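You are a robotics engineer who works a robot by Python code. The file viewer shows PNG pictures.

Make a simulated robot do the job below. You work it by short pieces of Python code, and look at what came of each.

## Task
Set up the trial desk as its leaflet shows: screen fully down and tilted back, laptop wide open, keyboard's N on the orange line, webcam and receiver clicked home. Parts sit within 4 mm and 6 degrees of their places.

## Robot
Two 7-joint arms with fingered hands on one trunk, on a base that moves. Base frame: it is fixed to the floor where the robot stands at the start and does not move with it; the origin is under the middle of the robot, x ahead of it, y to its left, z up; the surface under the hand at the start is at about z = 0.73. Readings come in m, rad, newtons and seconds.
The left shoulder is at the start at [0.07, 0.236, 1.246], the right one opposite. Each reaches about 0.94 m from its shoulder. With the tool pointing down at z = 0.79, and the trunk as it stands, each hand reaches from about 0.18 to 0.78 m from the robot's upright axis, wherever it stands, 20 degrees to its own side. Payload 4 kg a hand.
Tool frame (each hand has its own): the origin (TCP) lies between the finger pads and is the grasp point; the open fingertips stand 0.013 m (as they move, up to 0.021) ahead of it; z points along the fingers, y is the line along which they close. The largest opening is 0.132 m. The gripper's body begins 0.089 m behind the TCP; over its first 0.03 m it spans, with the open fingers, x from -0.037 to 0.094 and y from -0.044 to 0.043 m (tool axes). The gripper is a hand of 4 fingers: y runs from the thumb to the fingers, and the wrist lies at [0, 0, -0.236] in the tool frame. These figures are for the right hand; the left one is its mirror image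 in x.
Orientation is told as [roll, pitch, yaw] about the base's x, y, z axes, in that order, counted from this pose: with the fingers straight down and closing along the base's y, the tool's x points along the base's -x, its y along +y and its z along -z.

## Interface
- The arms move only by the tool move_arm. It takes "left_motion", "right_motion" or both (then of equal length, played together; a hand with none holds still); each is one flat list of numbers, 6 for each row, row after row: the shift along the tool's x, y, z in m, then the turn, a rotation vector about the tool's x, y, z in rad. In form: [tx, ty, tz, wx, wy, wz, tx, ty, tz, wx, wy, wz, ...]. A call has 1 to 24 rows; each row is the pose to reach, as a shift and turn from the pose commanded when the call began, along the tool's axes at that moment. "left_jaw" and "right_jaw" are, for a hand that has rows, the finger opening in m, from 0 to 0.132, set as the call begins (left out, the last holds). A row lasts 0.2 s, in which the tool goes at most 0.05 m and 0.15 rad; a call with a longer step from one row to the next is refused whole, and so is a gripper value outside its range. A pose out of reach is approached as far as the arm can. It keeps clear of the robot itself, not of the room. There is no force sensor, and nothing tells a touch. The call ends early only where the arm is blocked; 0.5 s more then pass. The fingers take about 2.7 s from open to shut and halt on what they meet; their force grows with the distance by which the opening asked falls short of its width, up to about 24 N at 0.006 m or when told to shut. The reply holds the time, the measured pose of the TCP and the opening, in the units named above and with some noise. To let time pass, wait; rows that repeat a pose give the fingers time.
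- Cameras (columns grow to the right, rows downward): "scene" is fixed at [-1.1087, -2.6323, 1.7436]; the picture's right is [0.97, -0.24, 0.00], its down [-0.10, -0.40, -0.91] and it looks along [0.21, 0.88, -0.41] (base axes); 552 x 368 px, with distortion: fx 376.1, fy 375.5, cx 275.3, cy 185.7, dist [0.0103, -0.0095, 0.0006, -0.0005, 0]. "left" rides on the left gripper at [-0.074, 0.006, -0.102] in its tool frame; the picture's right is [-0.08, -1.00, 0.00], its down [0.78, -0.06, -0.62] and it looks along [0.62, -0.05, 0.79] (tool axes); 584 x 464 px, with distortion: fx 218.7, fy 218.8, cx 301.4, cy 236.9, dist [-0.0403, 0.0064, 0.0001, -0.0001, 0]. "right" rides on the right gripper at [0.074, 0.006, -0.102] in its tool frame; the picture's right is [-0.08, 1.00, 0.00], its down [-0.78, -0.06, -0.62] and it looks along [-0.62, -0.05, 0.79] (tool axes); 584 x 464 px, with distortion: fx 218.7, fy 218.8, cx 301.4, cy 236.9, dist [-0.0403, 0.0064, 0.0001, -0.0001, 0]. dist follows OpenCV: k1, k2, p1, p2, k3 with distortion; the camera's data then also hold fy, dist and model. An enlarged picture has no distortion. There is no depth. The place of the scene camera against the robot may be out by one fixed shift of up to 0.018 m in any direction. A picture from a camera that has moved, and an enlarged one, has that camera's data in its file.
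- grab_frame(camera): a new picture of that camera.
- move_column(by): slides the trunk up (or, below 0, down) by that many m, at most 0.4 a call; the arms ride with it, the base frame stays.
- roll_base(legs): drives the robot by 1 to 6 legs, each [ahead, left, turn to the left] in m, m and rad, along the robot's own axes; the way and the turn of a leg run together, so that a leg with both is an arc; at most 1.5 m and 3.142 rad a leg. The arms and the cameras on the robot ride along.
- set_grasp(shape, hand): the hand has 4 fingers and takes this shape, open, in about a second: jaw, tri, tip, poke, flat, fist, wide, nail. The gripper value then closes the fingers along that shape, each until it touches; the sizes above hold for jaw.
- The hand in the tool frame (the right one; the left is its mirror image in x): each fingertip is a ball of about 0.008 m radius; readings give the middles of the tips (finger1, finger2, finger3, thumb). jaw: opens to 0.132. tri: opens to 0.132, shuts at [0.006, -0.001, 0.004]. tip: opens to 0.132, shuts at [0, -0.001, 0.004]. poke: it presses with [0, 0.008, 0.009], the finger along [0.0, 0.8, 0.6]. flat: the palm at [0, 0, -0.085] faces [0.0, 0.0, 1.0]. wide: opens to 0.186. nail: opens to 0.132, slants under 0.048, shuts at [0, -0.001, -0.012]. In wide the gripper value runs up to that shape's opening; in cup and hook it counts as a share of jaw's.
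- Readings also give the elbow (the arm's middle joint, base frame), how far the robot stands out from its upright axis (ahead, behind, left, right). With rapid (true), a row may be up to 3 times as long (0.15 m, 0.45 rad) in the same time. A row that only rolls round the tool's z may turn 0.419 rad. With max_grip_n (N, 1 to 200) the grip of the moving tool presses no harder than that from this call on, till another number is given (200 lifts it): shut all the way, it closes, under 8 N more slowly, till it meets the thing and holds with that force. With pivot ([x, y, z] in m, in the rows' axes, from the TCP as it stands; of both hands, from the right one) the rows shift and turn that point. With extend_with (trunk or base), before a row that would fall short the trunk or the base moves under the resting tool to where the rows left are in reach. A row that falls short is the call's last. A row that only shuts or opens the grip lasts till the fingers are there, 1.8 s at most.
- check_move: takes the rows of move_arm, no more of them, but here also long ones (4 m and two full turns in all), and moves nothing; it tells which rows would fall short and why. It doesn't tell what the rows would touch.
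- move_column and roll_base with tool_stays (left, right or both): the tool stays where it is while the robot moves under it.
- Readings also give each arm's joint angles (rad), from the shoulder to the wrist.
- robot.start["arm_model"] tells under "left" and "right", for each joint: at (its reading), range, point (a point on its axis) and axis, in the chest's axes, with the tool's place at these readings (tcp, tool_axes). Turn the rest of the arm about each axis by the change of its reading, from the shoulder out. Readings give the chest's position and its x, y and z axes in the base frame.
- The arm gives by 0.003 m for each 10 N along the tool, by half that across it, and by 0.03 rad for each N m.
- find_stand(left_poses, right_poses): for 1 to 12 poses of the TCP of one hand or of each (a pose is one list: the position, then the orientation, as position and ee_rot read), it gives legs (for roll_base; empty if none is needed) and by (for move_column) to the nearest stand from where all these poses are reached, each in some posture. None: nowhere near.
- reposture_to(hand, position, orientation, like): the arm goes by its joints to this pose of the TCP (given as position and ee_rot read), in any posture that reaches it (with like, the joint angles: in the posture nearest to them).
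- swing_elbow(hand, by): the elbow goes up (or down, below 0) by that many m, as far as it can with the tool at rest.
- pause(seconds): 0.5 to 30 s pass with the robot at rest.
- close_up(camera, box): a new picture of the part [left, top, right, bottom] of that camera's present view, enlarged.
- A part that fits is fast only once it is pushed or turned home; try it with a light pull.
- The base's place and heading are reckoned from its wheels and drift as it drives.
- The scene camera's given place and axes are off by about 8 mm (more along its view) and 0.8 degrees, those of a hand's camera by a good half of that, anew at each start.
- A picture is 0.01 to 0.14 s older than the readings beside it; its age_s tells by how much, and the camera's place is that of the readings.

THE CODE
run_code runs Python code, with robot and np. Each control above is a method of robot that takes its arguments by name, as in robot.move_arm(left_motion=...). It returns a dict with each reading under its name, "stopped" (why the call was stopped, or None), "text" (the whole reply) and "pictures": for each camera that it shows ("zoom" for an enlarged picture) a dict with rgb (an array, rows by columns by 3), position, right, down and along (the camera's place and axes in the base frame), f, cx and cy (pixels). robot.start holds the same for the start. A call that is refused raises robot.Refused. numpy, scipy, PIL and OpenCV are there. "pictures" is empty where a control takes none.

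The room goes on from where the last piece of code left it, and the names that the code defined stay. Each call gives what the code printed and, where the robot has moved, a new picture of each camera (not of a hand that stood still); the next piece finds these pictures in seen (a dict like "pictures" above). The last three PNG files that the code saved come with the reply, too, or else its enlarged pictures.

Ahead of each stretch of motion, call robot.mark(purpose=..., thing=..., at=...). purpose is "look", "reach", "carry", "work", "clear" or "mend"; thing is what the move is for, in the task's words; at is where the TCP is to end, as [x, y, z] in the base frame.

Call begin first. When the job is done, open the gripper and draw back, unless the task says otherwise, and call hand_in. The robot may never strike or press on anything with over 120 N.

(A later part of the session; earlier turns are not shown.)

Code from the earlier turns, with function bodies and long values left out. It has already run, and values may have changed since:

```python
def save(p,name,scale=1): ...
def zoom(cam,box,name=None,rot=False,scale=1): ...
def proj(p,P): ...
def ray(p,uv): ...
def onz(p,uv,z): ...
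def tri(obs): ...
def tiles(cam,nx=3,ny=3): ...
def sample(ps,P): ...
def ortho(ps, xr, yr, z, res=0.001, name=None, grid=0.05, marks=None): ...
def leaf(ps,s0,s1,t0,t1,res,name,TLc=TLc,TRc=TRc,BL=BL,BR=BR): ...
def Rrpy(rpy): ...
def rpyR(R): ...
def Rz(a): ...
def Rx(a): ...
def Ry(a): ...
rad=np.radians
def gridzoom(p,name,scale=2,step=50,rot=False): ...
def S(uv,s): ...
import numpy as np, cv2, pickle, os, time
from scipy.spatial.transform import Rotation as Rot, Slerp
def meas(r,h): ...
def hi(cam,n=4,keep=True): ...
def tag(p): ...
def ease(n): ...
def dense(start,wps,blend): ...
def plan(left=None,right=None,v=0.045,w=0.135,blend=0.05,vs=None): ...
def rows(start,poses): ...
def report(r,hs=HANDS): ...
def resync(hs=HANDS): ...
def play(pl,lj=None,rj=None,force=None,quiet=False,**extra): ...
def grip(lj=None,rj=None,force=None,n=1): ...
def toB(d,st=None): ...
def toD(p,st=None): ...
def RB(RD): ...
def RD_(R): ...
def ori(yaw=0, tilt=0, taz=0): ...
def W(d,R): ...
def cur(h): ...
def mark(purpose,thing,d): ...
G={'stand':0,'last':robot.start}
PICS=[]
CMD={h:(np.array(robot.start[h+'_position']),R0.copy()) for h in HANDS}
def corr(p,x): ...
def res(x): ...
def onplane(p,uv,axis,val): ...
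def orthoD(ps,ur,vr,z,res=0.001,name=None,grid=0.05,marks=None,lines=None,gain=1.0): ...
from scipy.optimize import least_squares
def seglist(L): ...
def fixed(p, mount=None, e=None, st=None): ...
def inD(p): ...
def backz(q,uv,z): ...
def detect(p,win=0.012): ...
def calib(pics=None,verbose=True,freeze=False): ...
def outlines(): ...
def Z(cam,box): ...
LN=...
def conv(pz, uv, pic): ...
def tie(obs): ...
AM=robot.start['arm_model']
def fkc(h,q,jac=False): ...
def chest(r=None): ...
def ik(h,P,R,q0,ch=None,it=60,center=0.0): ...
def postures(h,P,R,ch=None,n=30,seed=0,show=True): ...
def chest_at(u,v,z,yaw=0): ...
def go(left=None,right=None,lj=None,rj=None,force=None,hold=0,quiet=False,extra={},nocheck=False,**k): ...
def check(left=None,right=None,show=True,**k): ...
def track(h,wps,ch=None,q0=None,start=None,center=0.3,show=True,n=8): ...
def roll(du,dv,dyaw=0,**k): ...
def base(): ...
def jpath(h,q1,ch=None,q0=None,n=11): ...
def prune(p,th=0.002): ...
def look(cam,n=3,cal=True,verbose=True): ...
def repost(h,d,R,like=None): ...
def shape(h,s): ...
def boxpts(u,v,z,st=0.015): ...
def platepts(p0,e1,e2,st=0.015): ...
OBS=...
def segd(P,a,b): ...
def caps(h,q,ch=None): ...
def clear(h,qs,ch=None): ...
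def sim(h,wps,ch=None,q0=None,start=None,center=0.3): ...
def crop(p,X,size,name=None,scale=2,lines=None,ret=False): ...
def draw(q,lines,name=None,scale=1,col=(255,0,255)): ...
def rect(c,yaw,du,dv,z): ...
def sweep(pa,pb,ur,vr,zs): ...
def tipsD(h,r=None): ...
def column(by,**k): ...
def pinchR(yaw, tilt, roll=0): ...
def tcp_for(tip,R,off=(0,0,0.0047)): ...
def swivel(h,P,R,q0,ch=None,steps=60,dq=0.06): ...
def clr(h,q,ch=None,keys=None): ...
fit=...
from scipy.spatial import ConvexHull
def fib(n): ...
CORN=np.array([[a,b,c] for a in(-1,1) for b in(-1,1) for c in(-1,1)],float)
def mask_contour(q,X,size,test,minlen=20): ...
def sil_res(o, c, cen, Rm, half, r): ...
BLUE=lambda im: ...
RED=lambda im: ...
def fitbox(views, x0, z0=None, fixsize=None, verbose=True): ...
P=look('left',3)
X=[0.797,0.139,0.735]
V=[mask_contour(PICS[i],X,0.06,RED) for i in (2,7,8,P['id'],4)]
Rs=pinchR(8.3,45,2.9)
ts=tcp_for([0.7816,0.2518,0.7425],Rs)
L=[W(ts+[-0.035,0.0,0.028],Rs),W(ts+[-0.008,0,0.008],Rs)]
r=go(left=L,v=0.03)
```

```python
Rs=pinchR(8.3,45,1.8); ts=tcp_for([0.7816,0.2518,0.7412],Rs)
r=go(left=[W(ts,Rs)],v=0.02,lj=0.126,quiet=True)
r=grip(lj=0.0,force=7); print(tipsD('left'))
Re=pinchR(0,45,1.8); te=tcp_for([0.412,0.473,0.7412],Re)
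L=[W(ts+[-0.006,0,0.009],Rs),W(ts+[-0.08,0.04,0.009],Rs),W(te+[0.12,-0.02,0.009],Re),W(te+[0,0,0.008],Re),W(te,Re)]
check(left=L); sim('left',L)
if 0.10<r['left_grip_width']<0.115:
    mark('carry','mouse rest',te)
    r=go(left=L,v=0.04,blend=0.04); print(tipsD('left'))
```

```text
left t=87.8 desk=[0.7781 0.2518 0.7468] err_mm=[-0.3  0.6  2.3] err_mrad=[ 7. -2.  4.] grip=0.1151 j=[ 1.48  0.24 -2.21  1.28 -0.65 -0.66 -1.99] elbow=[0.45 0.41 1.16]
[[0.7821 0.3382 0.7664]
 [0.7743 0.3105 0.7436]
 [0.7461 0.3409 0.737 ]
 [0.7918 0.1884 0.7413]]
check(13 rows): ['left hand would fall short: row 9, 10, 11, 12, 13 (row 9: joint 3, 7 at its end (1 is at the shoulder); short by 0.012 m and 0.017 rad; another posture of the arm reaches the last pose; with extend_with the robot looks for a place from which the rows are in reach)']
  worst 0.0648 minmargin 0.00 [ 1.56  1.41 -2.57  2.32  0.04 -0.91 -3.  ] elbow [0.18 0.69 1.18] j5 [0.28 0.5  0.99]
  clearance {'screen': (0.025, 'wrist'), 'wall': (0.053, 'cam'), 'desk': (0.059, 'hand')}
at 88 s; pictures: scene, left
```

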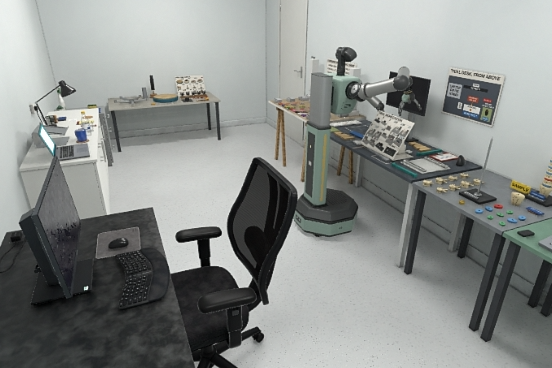

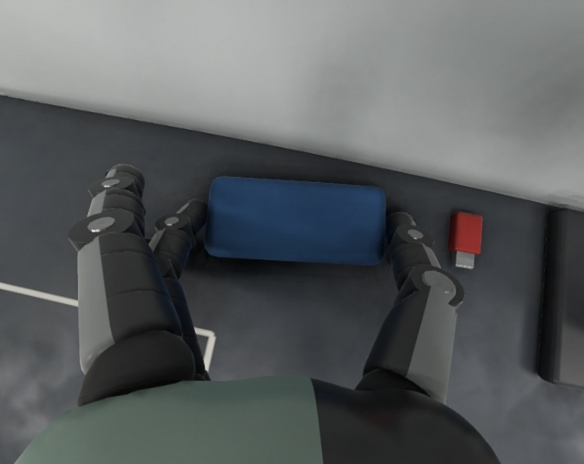

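```python
print(G['last']['left_fingertips'])
def TP(tip,R): return W(tcp_for(tip,R),R)
h_=0.7432
L=[TP([0.775,0.253,h_+0.003],Rs),TP([0.68,0.31,h_+0.002],pinchR(6,36,1.5)),TP([0.54,0.45,h_+0.001],pinchR(2,20,1.0)),TP([0.412,0.473,h_-0.002],pinchR(0,8,0.5))]
sim('left',L)
mark('carry','mouse rest',[0.412,0.473,0.745])
r=go(left=L,v=0.035,blend=0.05); print(tipsD('left'),r['left_fingertips'])
```

```text
[[-0.0234, 0.0855, 0.0003], [0.0004, 0.0584, 0.0073], [0.0225, 0.0924, -0.0038], [-0.0007, -0.0649, 0.0051]]
  worst 0.0000 minmargin 0.34 [ 1.05  1.34 -1.56  2.18 -1.1  -0.47 -2.43] elbow [0.21 0.68 1.16] j5 [0.39 0.5  1.05]
  clearance {'screen': (0.025, 'wrist'), 'wall': (0.053, 'cam'), 'desk': (0.059, 'hand')}
left t=91.8 desk=[0.4094 0.4715 0.7449] err_mm=[-1.6 -1.8 -1. ] err_mrad=[ 2. -0. -1.] grip=0.1102 j=[ 1.59  1.3  -2.17  2.21 -0.98 -0.44 -2.37] elbow=[0.23 0.68 1.19]
[[0.4329 0.5488 0.7451]
 [0.4105 0.5296 0.7394]
 [0.3861 0.5605 0.744 ]
 [0.4109 0.4075 0.7401]] [[-0.0231, 0.0773, 0.0039], [-0.0002, 0.058, 0.0062], [0.0234, 0.089, -0.0014], [-0.0009, -0.0641, 0.0043]]
at 92 s; pictures: scene, left
```

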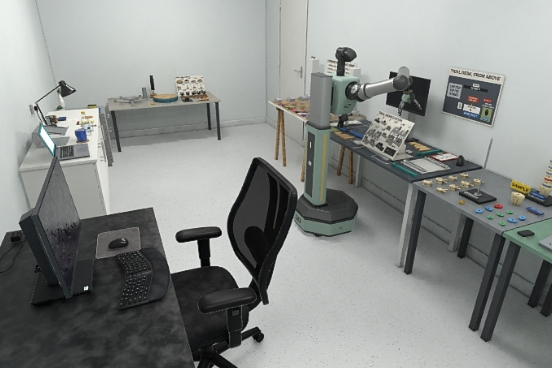

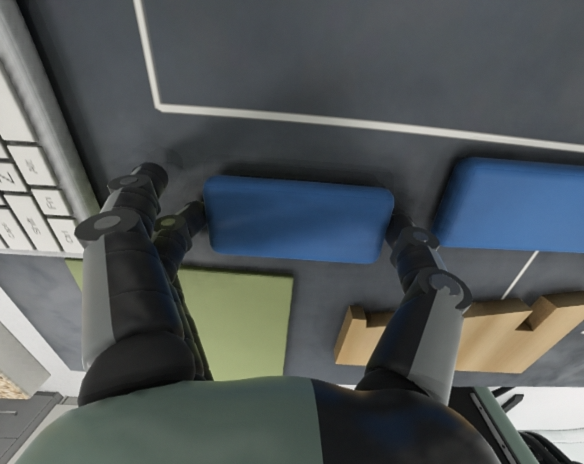

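```python
mark('clear','mouse rest',[0.42,0.47,0.79])
grip(lj=0.122)
p,R=cur('left')
go(left=[W(p+[0.003,0,0.035],R)],quiet=True)
mark('reach','receiver',[0.794,0.1385,0.743])
Rr_=pinchR(0.5,45,0)
L=[TP([0.56,0.36,0.84],pinchR(0,28)),TP([0.70,0.19,0.80],Rr_),TP([0.755,0.145,0.775],Rr_)]
sim('left',L)
r=go(left=L,lj=0.034); print(r['left_fingertips']); print(tipsD('left')); clear('left',[r['left_joint angles']])
```

```text
left t=93.3 desk=[0.4093 0.4713 0.7448] err_mm=[-1.7 -2.  -1.1] err_mrad=[ 0. -0.  1.] grip=0.1224 j=[ 1.59  1.3  -2.17  2.21 -0.98 -0.44 -2.37] elbow=[0.23 0.68 1.19]
  worst 0.0000 minmargin 0.27 [ 1.36  0.23 -1.88  1.34 -0.72 -0.8  -2.24] elbow [0.45 0.4  1.13] j5 [0.58 0.18 1.02]
  clearance {'screen': (0.042, 'wrist'), 'column': (0.082, 'hand'), 'wall': (0.079, 'cam'), 'desk': (0.093, 'hand')}
left t=97.6 desk=[0.7502 0.145  0.7797] err_mm=[-1.4 -0.3  1.4] err_mrad=[ 2. -2.  1.] grip=0.0347 j=[ 1.42  0.2  -1.97  1.36 -0.73 -0.77 -2.13] elbow=[0.45 0.4  1.14]
[[-0.0219, 0.1025, -0.0125], [0.0001, 0.0253, 0.005], [0.0233, 0.1027, -0.012], [-0.0003, -0.0267, 0.0037]]
[[0.7558 0.2475 0.8042]
 [0.7534 0.1703 0.7761]
 [0.7243 0.2474 0.7718]
 [0.7533 0.1183 0.7773]]
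  clearance {'screen': (0.046, 'wrist'), 'column': (0.082, 'cam'), 'wall': (0.083, 'cam'), 'desk': (0.097, 'hand')}
at 98 s; pictures: scene, left
```

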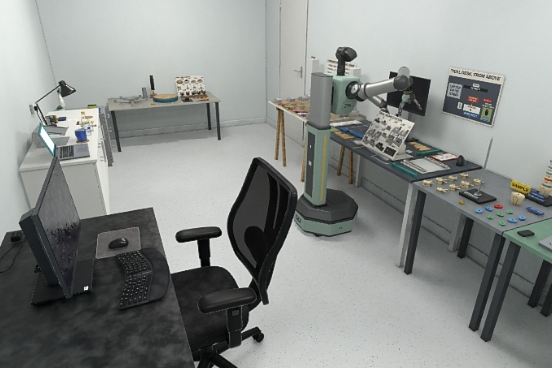

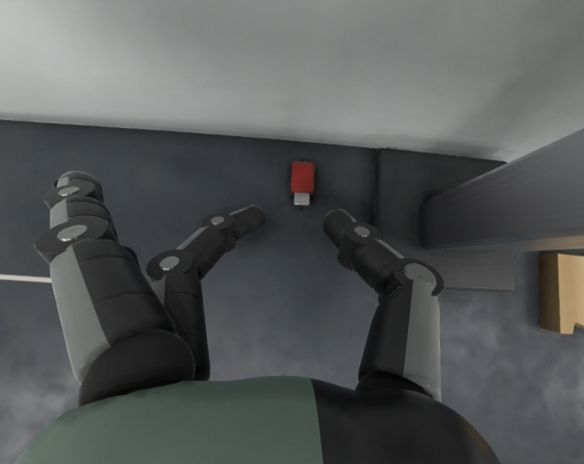

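```python
P=look('left',3)
o=Z('left',[255,140,352,217]); 
xr=fitbox([mask_contour(P,[0.797,0.139,0.735],0.06,RED)],[0.797,0.139,0],fixsize=[0.0245,0.018,0.0088,0.002])
Rr_=pinchR(0.5,45,3.2); tip=np.array([xr[0],xr[1]+0.0006,0.7385])
r=go(left=[TP(tip+[-0.008,0,0.010],Rr_),TP(tip,Rr_)],v=0.02,blend=0.01); print(tipsD('left')); clear('left',[r['left_joint angles']])
r=grip(lj=0.0,force=10); print(tipsD('left'),r['left_fingertips'])
o=Z('left',[235,160,365,262]); save(o,'a.png',1.5)
```

```text
pic 15 left n 2 ['standu1'] e [0. 0. 0. 0. 0. 0.] stand [174.1  -0.4   2.6] z 0.7305
fit [0.7988 0.1385 1.7576 0.0245 0.018  0.0088 0.002 ] median mm 0.10
left t=98.7 desk=[0.7953 0.1381 0.7459] err_mm=[-0.1 -0.8  4.1] err_mrad=[-2. -5.  1.] grip=0.0346 j=[ 1.36  0.06 -2.03  1.04 -0.64 -0.65 -2.25] elbow=[0.45 0.34 1.12]
[[0.8014 0.2399 0.7757]
 [0.7985 0.1636 0.7437]
 [0.7693 0.2409 0.7432]
 [0.7983 0.1121 0.7423]]
  clearance {'screen': (0.018, 'wrist'), 'column': (0.05, 'hand'), 'wall': (0.039, 'cam'), 'desk': (0.062, 'hand')}
left t=100.6 desk=[0.7958 0.1379 0.7457] err_mm=[ 0.4 -1.   3.9] err_mrad=[-2. -5. -1.] grip=0.0136 j=[ 1.35  0.06 -2.03  1.04 -0.64 -0.65 -2.25] elbow=[0.45 0.35 1.12]
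[[0.8074 0.2303 0.7704]
 [0.798  0.1494 0.7438]
 [0.7753 0.2319 0.7379]
 [0.7979 0.12   0.7436]] [[-0.0228, 0.0935, -0.0051], [0.0001, 0.0114, 0.0034], [0.0229, 0.0937, -0.005], [-0.0006, -0.018, 0.0022]]
at 101 s; pictures: scene, left, a.png
```

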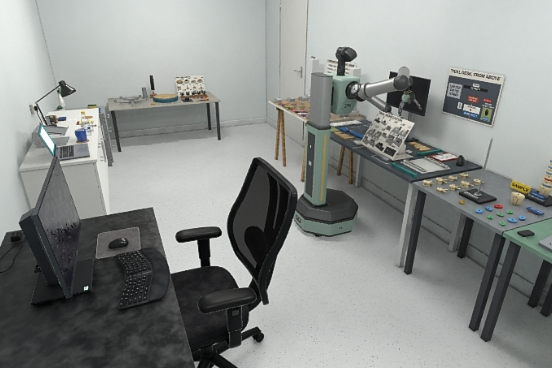

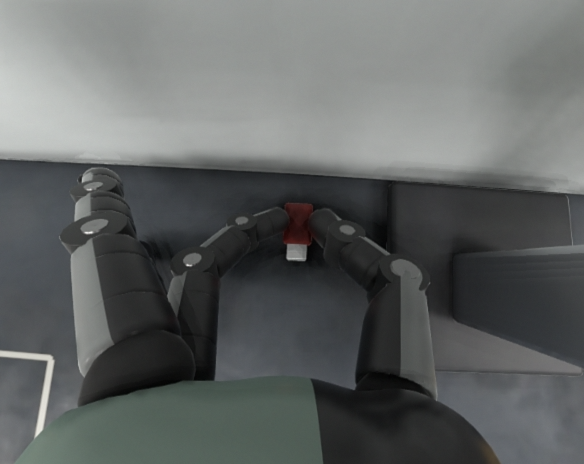

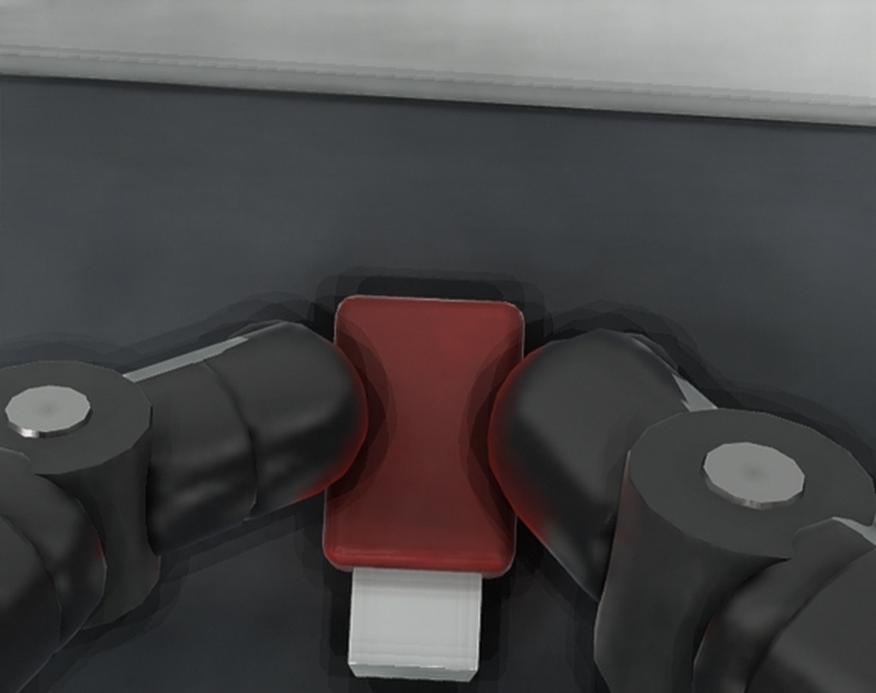

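```python
mark('carry','receiver',[0.60,0.40,0.745])
L=[TP([0.785,0.141,0.7415],Rr_),TP([0.72,0.20,0.7415],pinchR(5,42,3.2)),TP([0.66,0.32,0.7415],pinchR(20,30,2.5)),TP([0.60,0.42,0.7415],pinchR(40,12,1))]
sim('left',L)
r=go(left=L,v=0.03,blend=0.04); print(tipsD('left'),r['left_fingertips'])
o=Z('left',[235,160,365,262]); save(o,'a.png',1.5)
```

```text
worst 0.0000 minmargin 0.26 [ 1.41  0.76 -1.82  1.59 -1.21 -0.34 -1.63] elbow [0.38 0.57 1.16] j5 [0.57 0.39 1.06]
  clearance {'screen': (0.017, 'wrist'), 'column': (0.049, 'hand'), 'wall': (0.035, 'cam'), 'desk': (0.056, 'hand')}
left t=103.9 desk=[0.6003 0.4161 0.7507] err_mm=[ 1.5 -3.   4.6] err_mrad=[-1. -8.  0.] grip=0.0108 j=[ 1.37  0.78 -1.74  1.61 -1.25 -0.37 -1.63] elbow=[0.37 0.57 1.15]
[[0.5683 0.4899 0.7525]
 [0.5953 0.4224 0.7471]
 [0.5328 0.4625 0.7426]
 [0.6109 0.4048 0.7475]] [[-0.0226, 0.0771, 0.0039], [0.0006, 0.008, 0.0036], [0.0233, 0.0788, 0.0041], [-0.0002, -0.0155, 0.0031]]
at 104 s; pictures: scene, left, a.png
```

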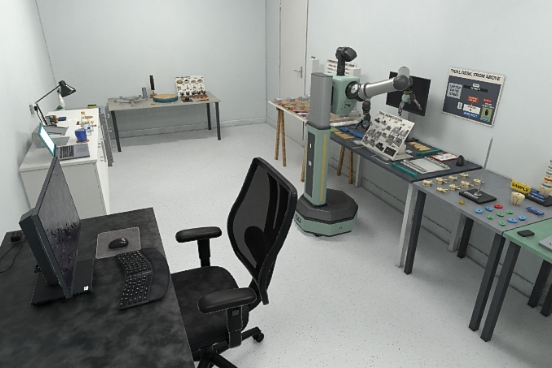

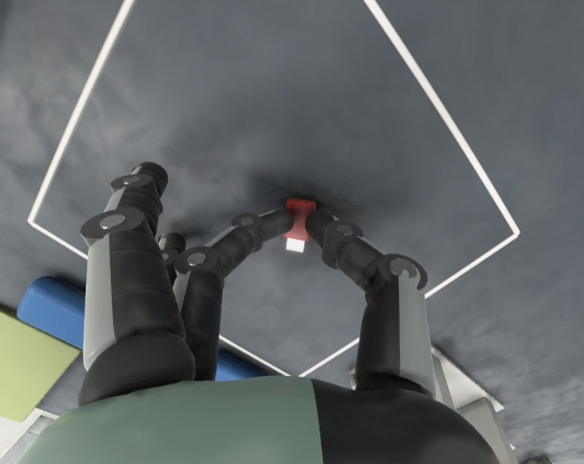

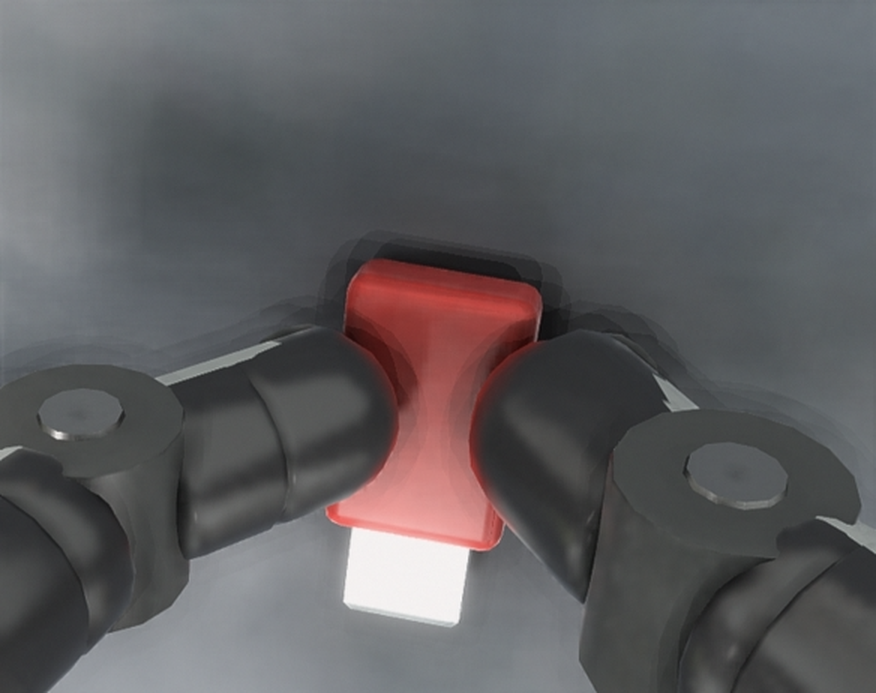

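```python
mark('reach','receiver',[0.60,0.415,0.742])
Rn=pinchR(36,0,0)
go(left=[W([0.603,0.414,0.772],Rn)],lj=0.03,v=0.025,force=200)
shape('left','nail')
r=grip(lj=0.029,n=1); r=grip(lj=0.029,n=1) if r['left_grip_width']>0.033 else r
print(r['left_fingertips'])
P=look('left',3)
xr=fitbox([mask_contour(P,[0.602,0.414,0.735],0.06,RED)],[0.602,0.414,36],fixsize=[0.0245,0.018,0.0088,0.002])
o=Z('left',[215,120,385,262]); save(o,'a.png',1.5)
```

```text
left t=105.5 desk=[0.6028 0.4114 0.7728] err_mm=[ 0.3 -2.6  0.8] err_mrad=[-3. -5. -1.] grip=0.0305 j=[ 1.4   0.78 -1.69  1.48 -1.31 -0.1  -1.82] elbow=[0.38 0.57 1.16]
nail 0.1307 [[-0.0231, 0.1001, -0.01], [0.0002, 0.0721, 0.0052], [0.0235, 0.1005, -0.0101], [0.0003, -0.072, 0.0052]]
left t=109.0 desk=[0.6028 0.4114 0.7727] err_mm=[ 0.3 -2.6  0.7] err_mrad=[-3. -5. -1.] grip=0.0307 j=[ 1.4   0.78 -1.69  1.48 -1.31 -0.1  -1.82] elbow=[0.38 0.57 1.16]
[[-0.0227, 0.098, -0.0092], [-0.0003, 0.0215, -0.0113], [0.0229, 0.0987, -0.0088], [-0.0003, -0.025, -0.0123]]
pic 16 left n 27 ['holdu1', 'holdv0', 'numv0', 'numv1', 'standu0', 'standu1', 'standv0', 'standv1'] e [ 0.6 -1.   0.5 -0.3 -0.3  0. ] stand [174.   -0.3   2.6] z 0.7302
fit [ 0.5996  0.4119 39.0095  0.0245  0.018   0.0088  0.002 ] median mm 0.10
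at 109 s; pictures: scene, left, a.png
```

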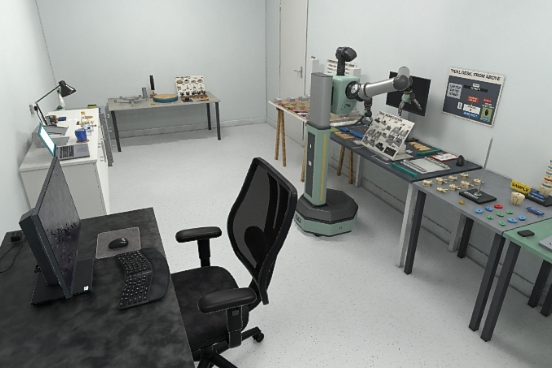

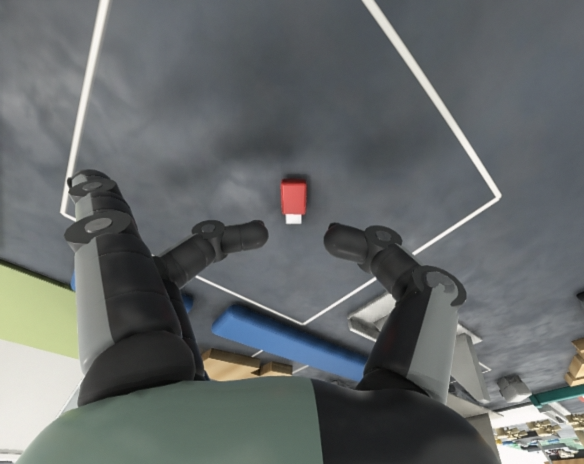

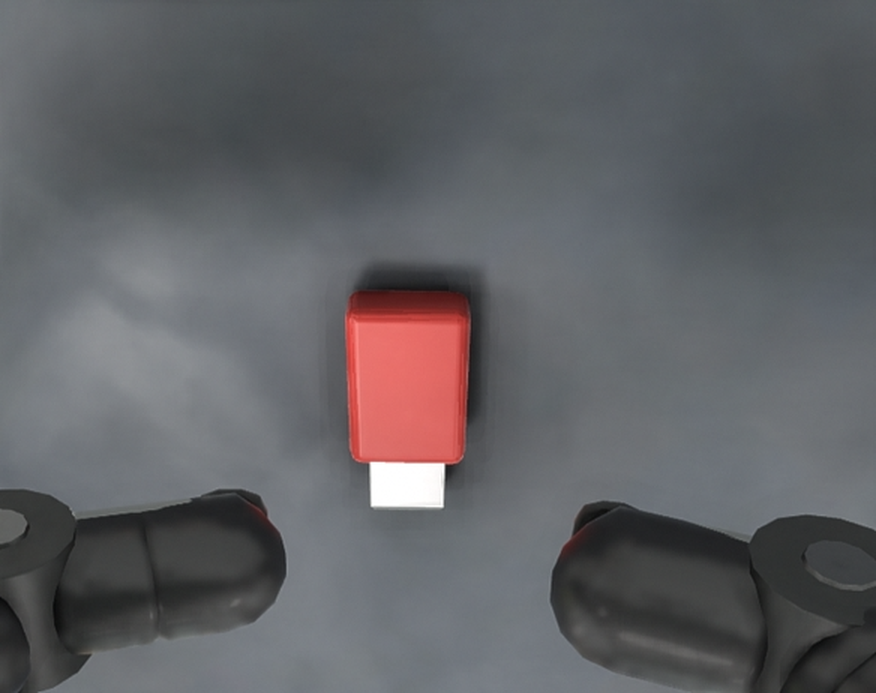

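```python
def trim(h,k=0.8,pic=None,rot=0.5):
    p,R=meas(G['last'],h)
    if pic is not None and 'e' in pic: p=p+RB(np.eye(3))@pic['e'][3:]*0.7
    P0,R0_=CMD[h]; dr=Rot.from_matrix(R@R0_.T).as_rotvec()
    CMD[h]=(P0+k*(p-P0),Rot.from_rotvec(dr*rot).as_matrix()@R0_)
trim('left',pic=P)
Rn=pinchR(39,0,0.8); t=tcp_for([xr[0],xr[1],0.7305],Rn,(0,-0.0018,0))
r=go(left=[W(t+[0,0,0.010],Rn),W(t,Rn)],v=0.015,blend=0.003); print(tipsD('left'))
r=grip(lj=0.0,force=5); print(r['left_fingertips'])
o=Z('left',[235,160,365,262]); save(o,'a.png',1.2)
mark('carry','receiver',[0.33,0.68,0.731])
p,R=cur('left')
r=go(left=[W(p+[0,0,0.03],R)],v=0.008); print(r['left_fingertips'])
o=Z('left',[235,160,365,262]); save(o,'b.png',1.2)
```

```text
left t=110.0 desk=[0.5987 0.4142 0.7286] err_mm=[ 0.1  0.9 -1.9] err_mrad=[-4.  4. -6.] grip=0.0303 j=[ 1.33  0.73 -1.71  1.39 -1.25 -0.12 -1.82] elbow=[0.38 0.56 1.14]
[[0.5553 0.5048 0.739 ]
 [0.5857 0.4311 0.7402]
 [0.5193 0.4768 0.7389]
 [0.6138 0.3954 0.7413]]
left t=111.3 desk=[0.5987 0.4141 0.729 ] err_mm=[ 0.1  0.8 -1.5] err_mrad=[-4.  4. -6.] grip=0.0139 j=[ 1.33  0.73 -1.71  1.39 -1.25 -0.12 -1.82] elbow=[0.38 0.56 1.14]
[[-0.0235, 0.097, -0.0069], [0.0002, 0.0133, -0.0112], [0.0226, 0.0965, -0.0076], [-0.0005, -0.0185, -0.0112]]
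left t=112.8 desk=[0.5975 0.4127 0.7591] err_mm=[-0.8 -0.7 -1.4] err_mrad=[0. 0. 2.] grip=0.0133 j=[ 1.4   0.76 -1.73  1.46 -1.3  -0.09 -1.76] elbow=[0.38 0.57 1.16]
[[-0.0234, 0.0824, 0.0003], [0.0002, 0.0133, -0.0112], [0.0234, 0.0892, -0.0013], [0.0005, -0.0178, -0.0133]]
at 113 s; pictures: scene, left, a.png, b.png
```

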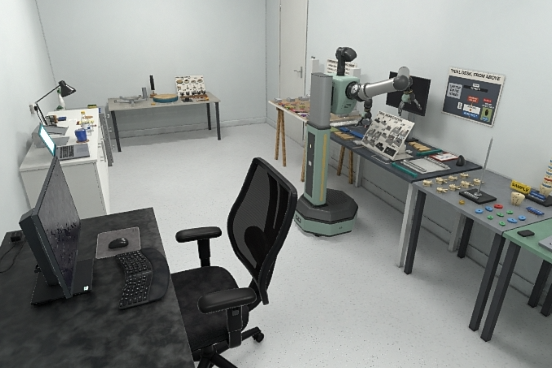

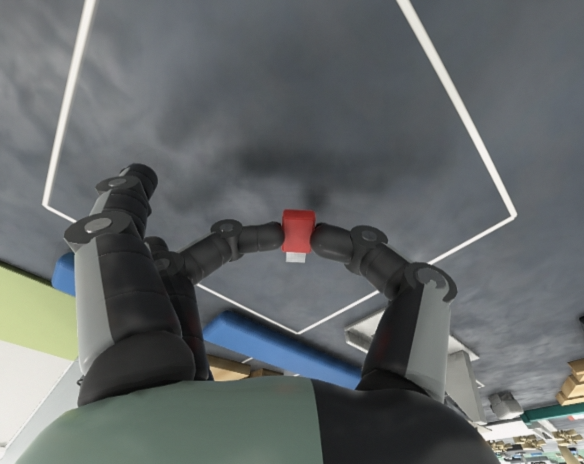

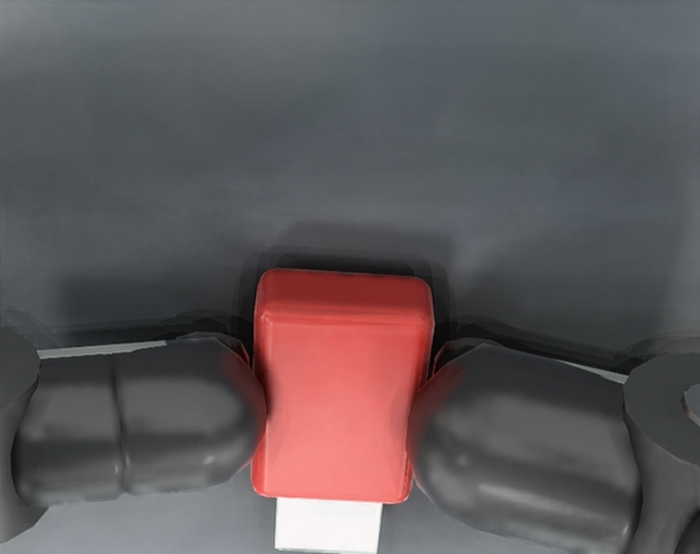

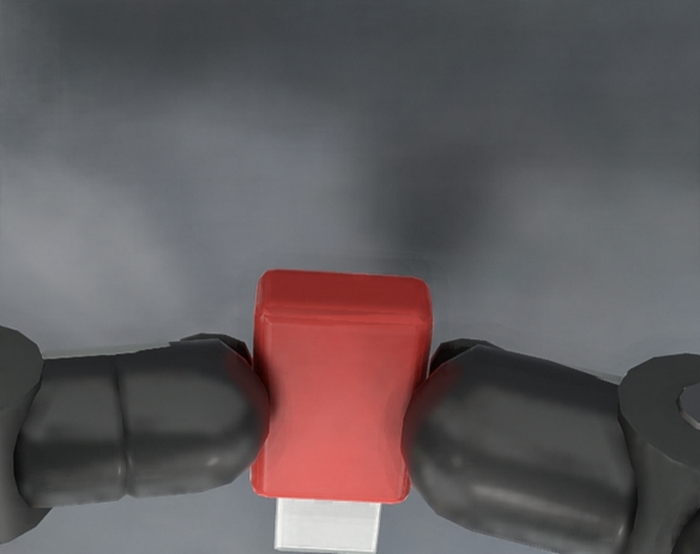

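```python
Rn2=pinchR(90,0,2.5)
L=[W([0.52,0.53,0.785],pinchR(60,0,1)),W([0.34,0.675,0.785],Rn2),W([0.33,0.68,0.745],Rn2),W([0.33,0.68,0.7315],Rn2)]
sim('left',L)
r=go(left=L,vs=[0.04,0.04,0.03,0.01],blend=0.03); print(r['left_fingertips'])
mark('clear','receiver',[0.33,0.66,0.82])
r=grip(lj=0.03,force=200)
r=go(left=[W([0.33,0.68,0.77],Rn2),W([0.34,0.65,0.83],pinchR(90,0,0))])
P=look('left',3)
orthoD(P,(0.14,0.7),(0.0,0.78),LN['z']+0.005,0.0006,'a.png',0.05,lines=outlines());
```

```text
worst 0.0000 minmargin 0.18 [ 0.29  1.67 -0.96  1.82 -0.94 -0.05 -1.4 ] elbow [0.13 0.7  1.22] j5 [0.34 0.68 1.05]
  clearance {'desk': (0.082, 'hand')}
left t=116.1 desk=[0.3285 0.6819 0.7352] err_mm=[-1.8  1.6  3.7] err_mrad=[  0. -14.  -2.] grip=0.0128 j=[ 1.17  1.67 -1.76  1.83 -1.02 -0.1  -1.46] elbow=[0.1  0.7  1.21]
[[-0.0234, 0.0824, 0.0003], [0.0002, 0.0133, -0.0112], [0.0234, 0.0892, -0.0013], [0.0001, -0.0167, -0.0136]]
left t=118.0 desk=[0.3236 0.682  0.7357] err_mm=[-6.6  0.9  4.2] err_mrad=[  1. -20.  -2.] grip=0.0300 j=[ 1.17  1.69 -1.76  1.84 -1.01 -0.1  -1.46] elbow=[0.1  0.7  1.21]
left t=119.1 desk=[0.3413 0.6516 0.8284] err_mm=[ 1.   1.8 -1.6] err_mrad=[ 1.  4. -1.] grip=0.0331 j=[ 1.3   1.78 -1.56  2.05 -1.32 -0.07 -1.31] elbow=[0.07 0.7  1.22]
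pic 17 left n 36 ['kb', 'numv1', 'standu0', 'standu1', 'standv0', 'standv1'] e [ 1.7 -0.9 -0.9 -0.3  0.3  0.9] stand [174.   -0.3   2.6] z 0.7302
at 119 s; pictures: scene, left, a.png
```

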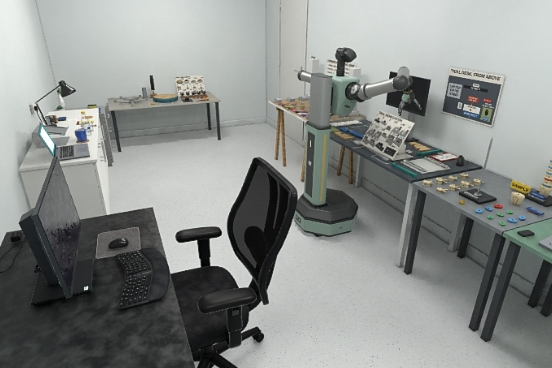

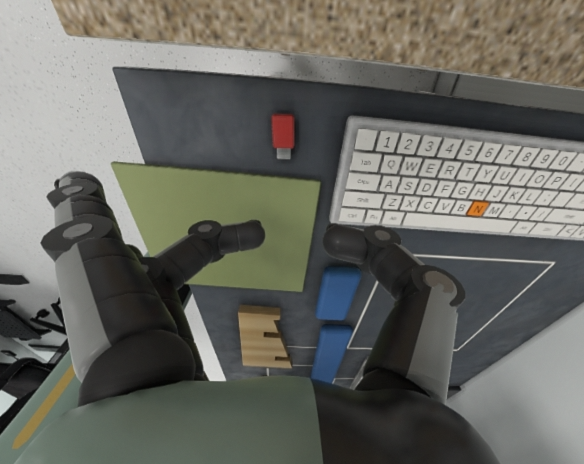

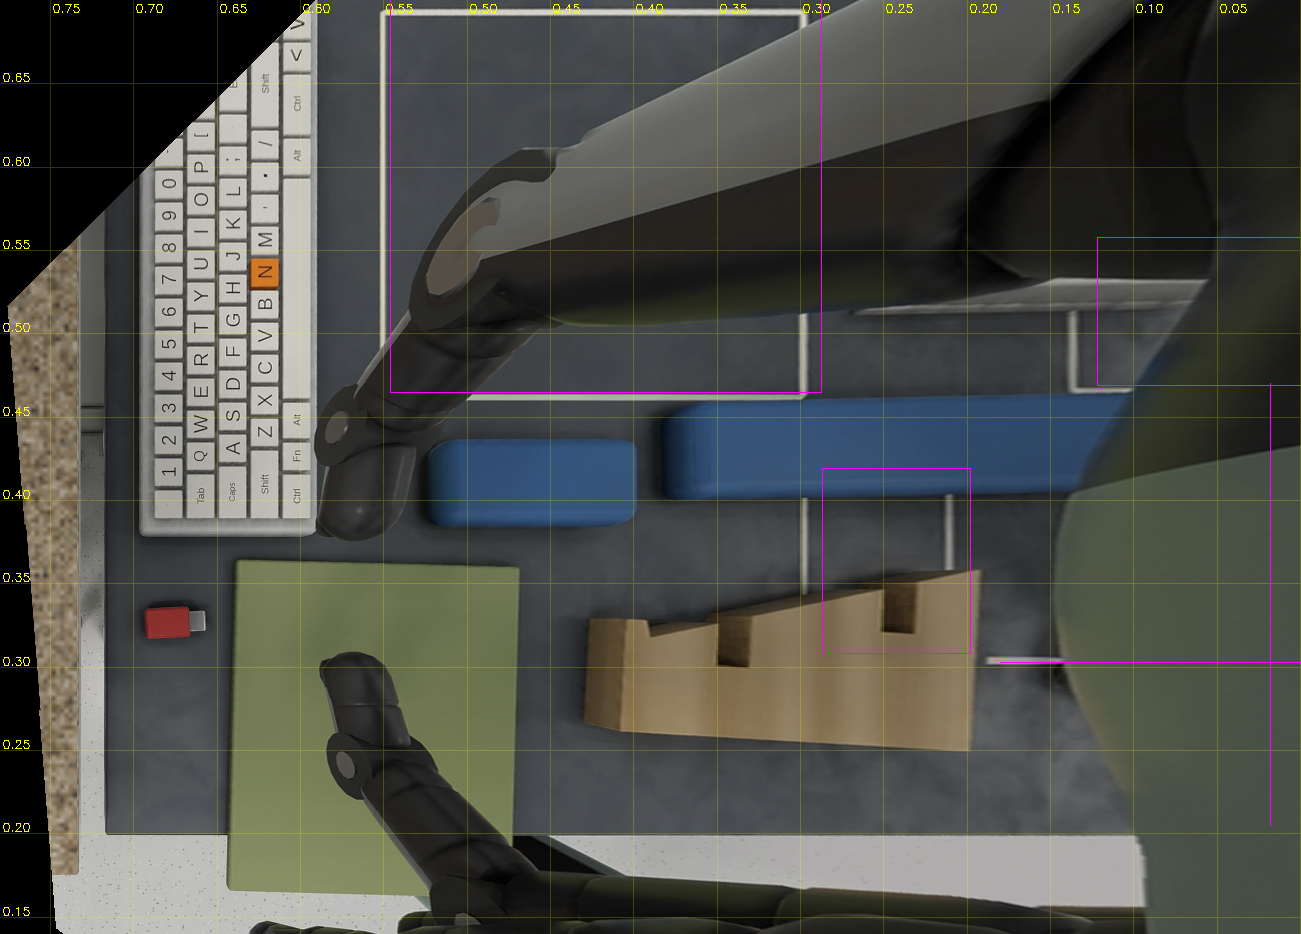

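```python
trim('right')
print(cur('right'),base())
Rs=ori(90)
for dz in (0.15,0.2,0.24):
    c_,A=chest(); ch=(c_+[0,0,dz],A); st=(CMD['right'][0]+[0,0,dz],CMD['right'][1])
    Lr=[W([0.56,-0.14,1.33],ori(75,10,0)),W([0.675,-0.08,1.325],Rs),W([0.675,-0.08,1.262],Rs),W([0.675,-0.08,1.07],Rs),W([0.71,-0.08,1.075],ori(90,10,180))]
    o=track('right',Lr,ch,None,st)
    print([np.round(x[0],2) for x in o[10::10]])
```

```text
(array([ 0.5132, -0.2211,  1.0593]), array([[-0.4641, -0.8182,  0.3392],
       [-0.8571,  0.5115,  0.0612],
       [-0.2236, -0.2623, -0.9387]])) (array([0.0463, 0.1153]), np.float64(0.11341406978414814))
  worst 0.0008 minmargin 0.00 [ 1.79 -0.02 -2.57  0.58 -1.36  1.04 -1.06] elbow [ 0.46 -0.1   1.4 ] j5 [ 0.72 -0.02  1.35]
[array([ 2.63,  0.66, -2.19,  1.79, -1.43,  0.64, -0.35]), array([ 2.36,  0.06, -2.57,  0.96, -1.44,  1.13, -1.02]), array([ 2.29,  0.21, -2.38,  1.15, -1.34,  0.89, -0.82]), array([ 1.9 ,  0.39, -2.12,  1.28, -1.25,  0.41, -0.69]), array([ 1.79, -0.02, -2.57,  0.58, -1.36,  1.04, -1.06])]
  worst 0.0000 minmargin 0.00 [ 1.73  0.01 -2.56  0.64 -1.2   0.98 -0.92] elbow [ 0.46 -0.1   1.43] j5 [ 0.72 -0.03  1.36]
[array([ 2.52,  0.73, -2.14,  1.89, -1.4 ,  0.52, -0.27]), array([ 2.31,  0.19, -2.42,  1.12, -1.35,  0.93, -0.85]), array([ 2.2 ,  0.29, -2.28,  1.22, -1.32,  0.73, -0.76]), array([ 1.78,  0.4 , -2.07,  1.25, -1.24,  0.31, -0.71]), array([ 1.73,  0.01, -2.56,  0.64, -1.2 ,  0.98, -0.92])]
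  worst 0.0000 minmargin 0.00 [ 1.65  0.   -2.56  0.58 -1.15  0.96 -0.9 ] elbow [ 0.46 -0.1   1.45] j5 [ 0.72 -0.03  1.36]
[array([ 2.43,  0.78, -2.11,  1.94, -1.38,  0.42, -0.23]), array([ 2.24,  0.26, -2.32,  1.19, -1.33,  0.8 , -0.79]), array([ 2.12,  0.33, -2.22,  1.26, -1.3 ,  0.63, -0.72]), array([ 1.69,  0.4 , -2.03,  1.2 , -1.22,  0.24, -0.74]), array([ 1.65,  0.  , -2.56,  0.58, -1.15,  0.96, -0.9 ])]
at 119 s; pictures: none, as the robot has not moved
```

```python
mark('reach','screen',[0.675,-0.09,1.262])
column(0.19)
Lr=[W([0.57,-0.16,1.325],ori(75,10,0)),W([0.672,-0.09,1.325],Rs)]
check(right=Lr+[W([0.675,-0.09,1.262],Rs)])
r=go(right=Lr,rj=0.06)
P=look('right',3)
save(P,'a.png',0.7)
```

```text
left t=122.0 desk=[0.3405 0.6507 1.0177] err_mm=[ 0.3  0.7 -2.3] err_mrad=[ 2.  2. -1.] grip=0.0330 j=[ 1.37  1.78 -1.63  2.05 -1.33 -0.08 -1.32] elbow=[0.07 0.7  1.4 ]
right t=122.0 desk=[ 0.5135 -0.2209  1.25  ] err_mm=[0.3 0.3 0.7] err_mrad=[-2.  0. -1.] grip=0.1320 j=[ 2.64  1.22 -2.27  2.25 -1.37  0.2  -0.06] elbow=[ 0.2  -0.44  1.51]
chest z 1.3959
check(9 rows): ['every row is in reach']
right t=124.7 desk=[ 0.6728 -0.0902  1.3249] err_mm=[ 0.8 -0.1 -0.1] err_mrad=[-0.  1. -2.] grip=0.0599 j=[ 2.34  0.22 -2.42  1.16 -1.35  0.92 -0.86] elbow=[ 0.38 -0.17  1.62]
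pic 18 right n 31 ['holdu0', 'holdu1', 'holdv0', 'holdv1', 'kb', 'numv1', 'orange', 'padu0', 'padv1', 'standu0', 'standv0'] e [ 0.1  0.1 -0.7 -0.5 -0.2 -0.4] stand [174.3  -0.2   2.5] z 0.7300
at 125 s; pictures: scene, right, left, a.png
```

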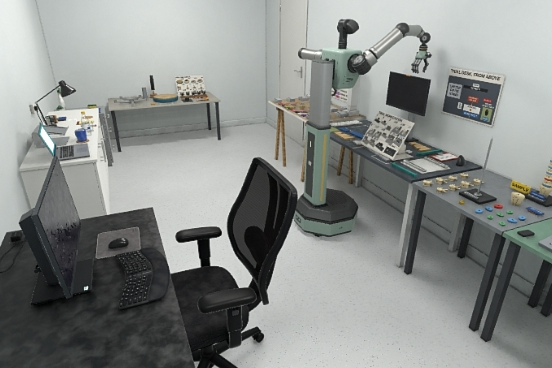

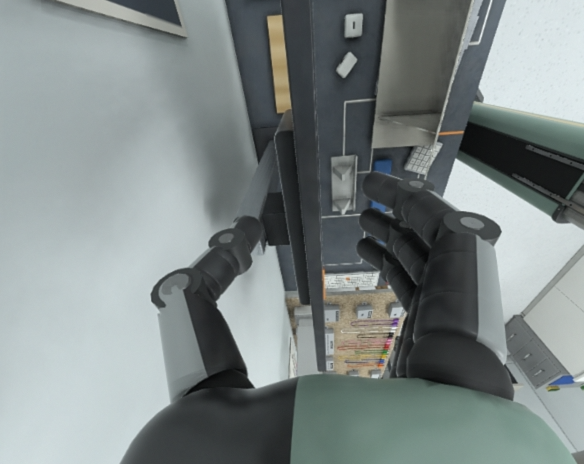

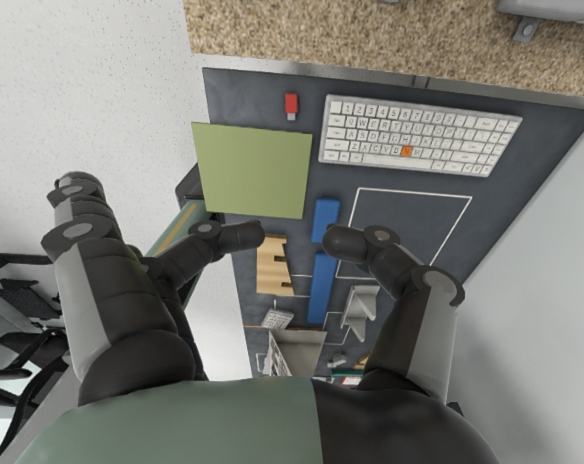

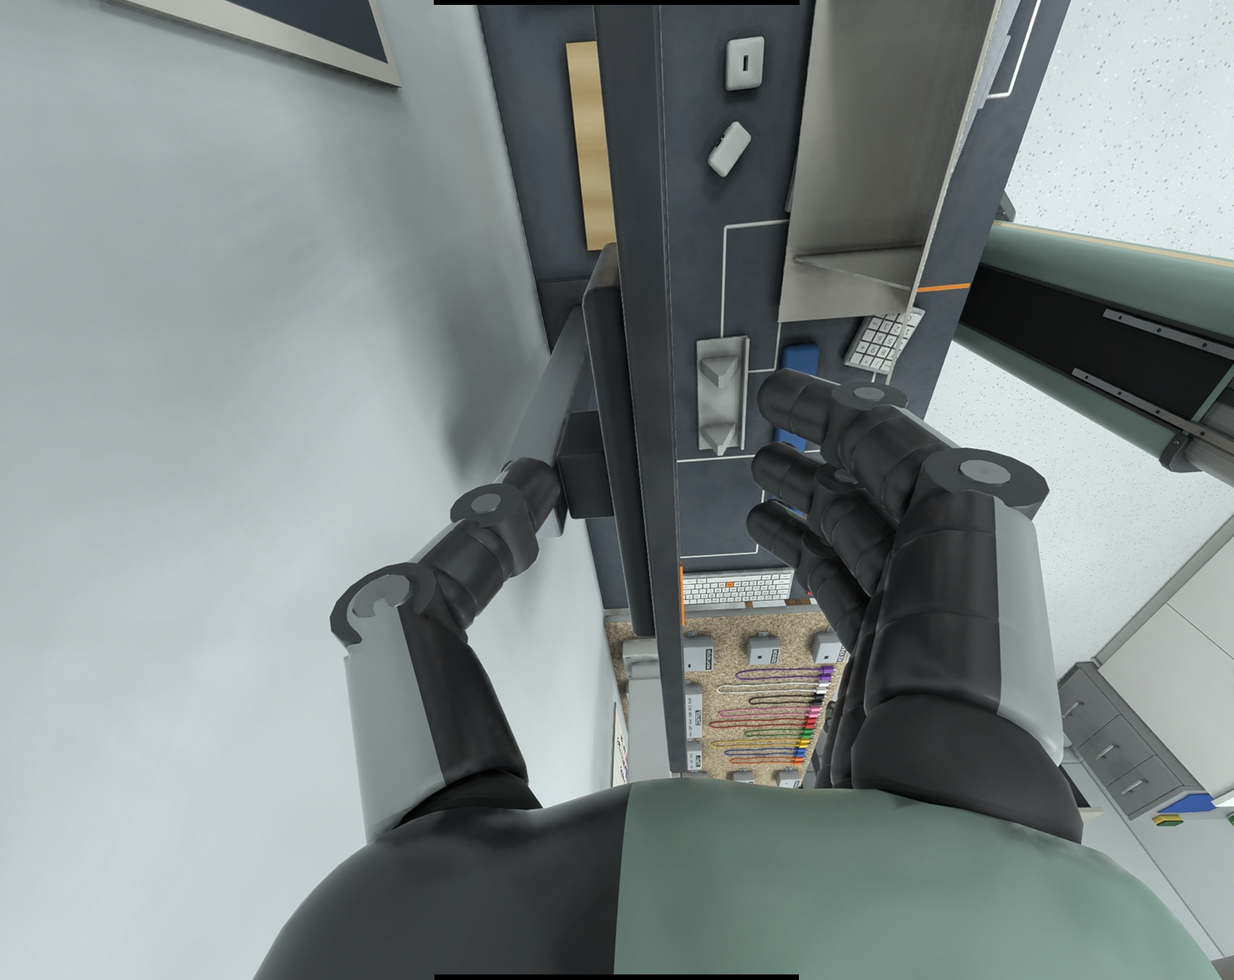

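```python
orthoD(P,(0.62,0.80),(-0.16,0.27),1.28,0.0003,'a.png',0.01,gain=1.4)
sZ=Z('scene',[380,62,440,120]); save(sZ,'b.png',2.4)
o=crop(PICS[6],[0.666,0.0,1.14],0.5,scale=900); save(o,'c.png'); print(o['position'])
```

```text
[ 0.4388 -0.2963  1.1817]
at 125 s; pictures: a.png, b.png, c.png
```

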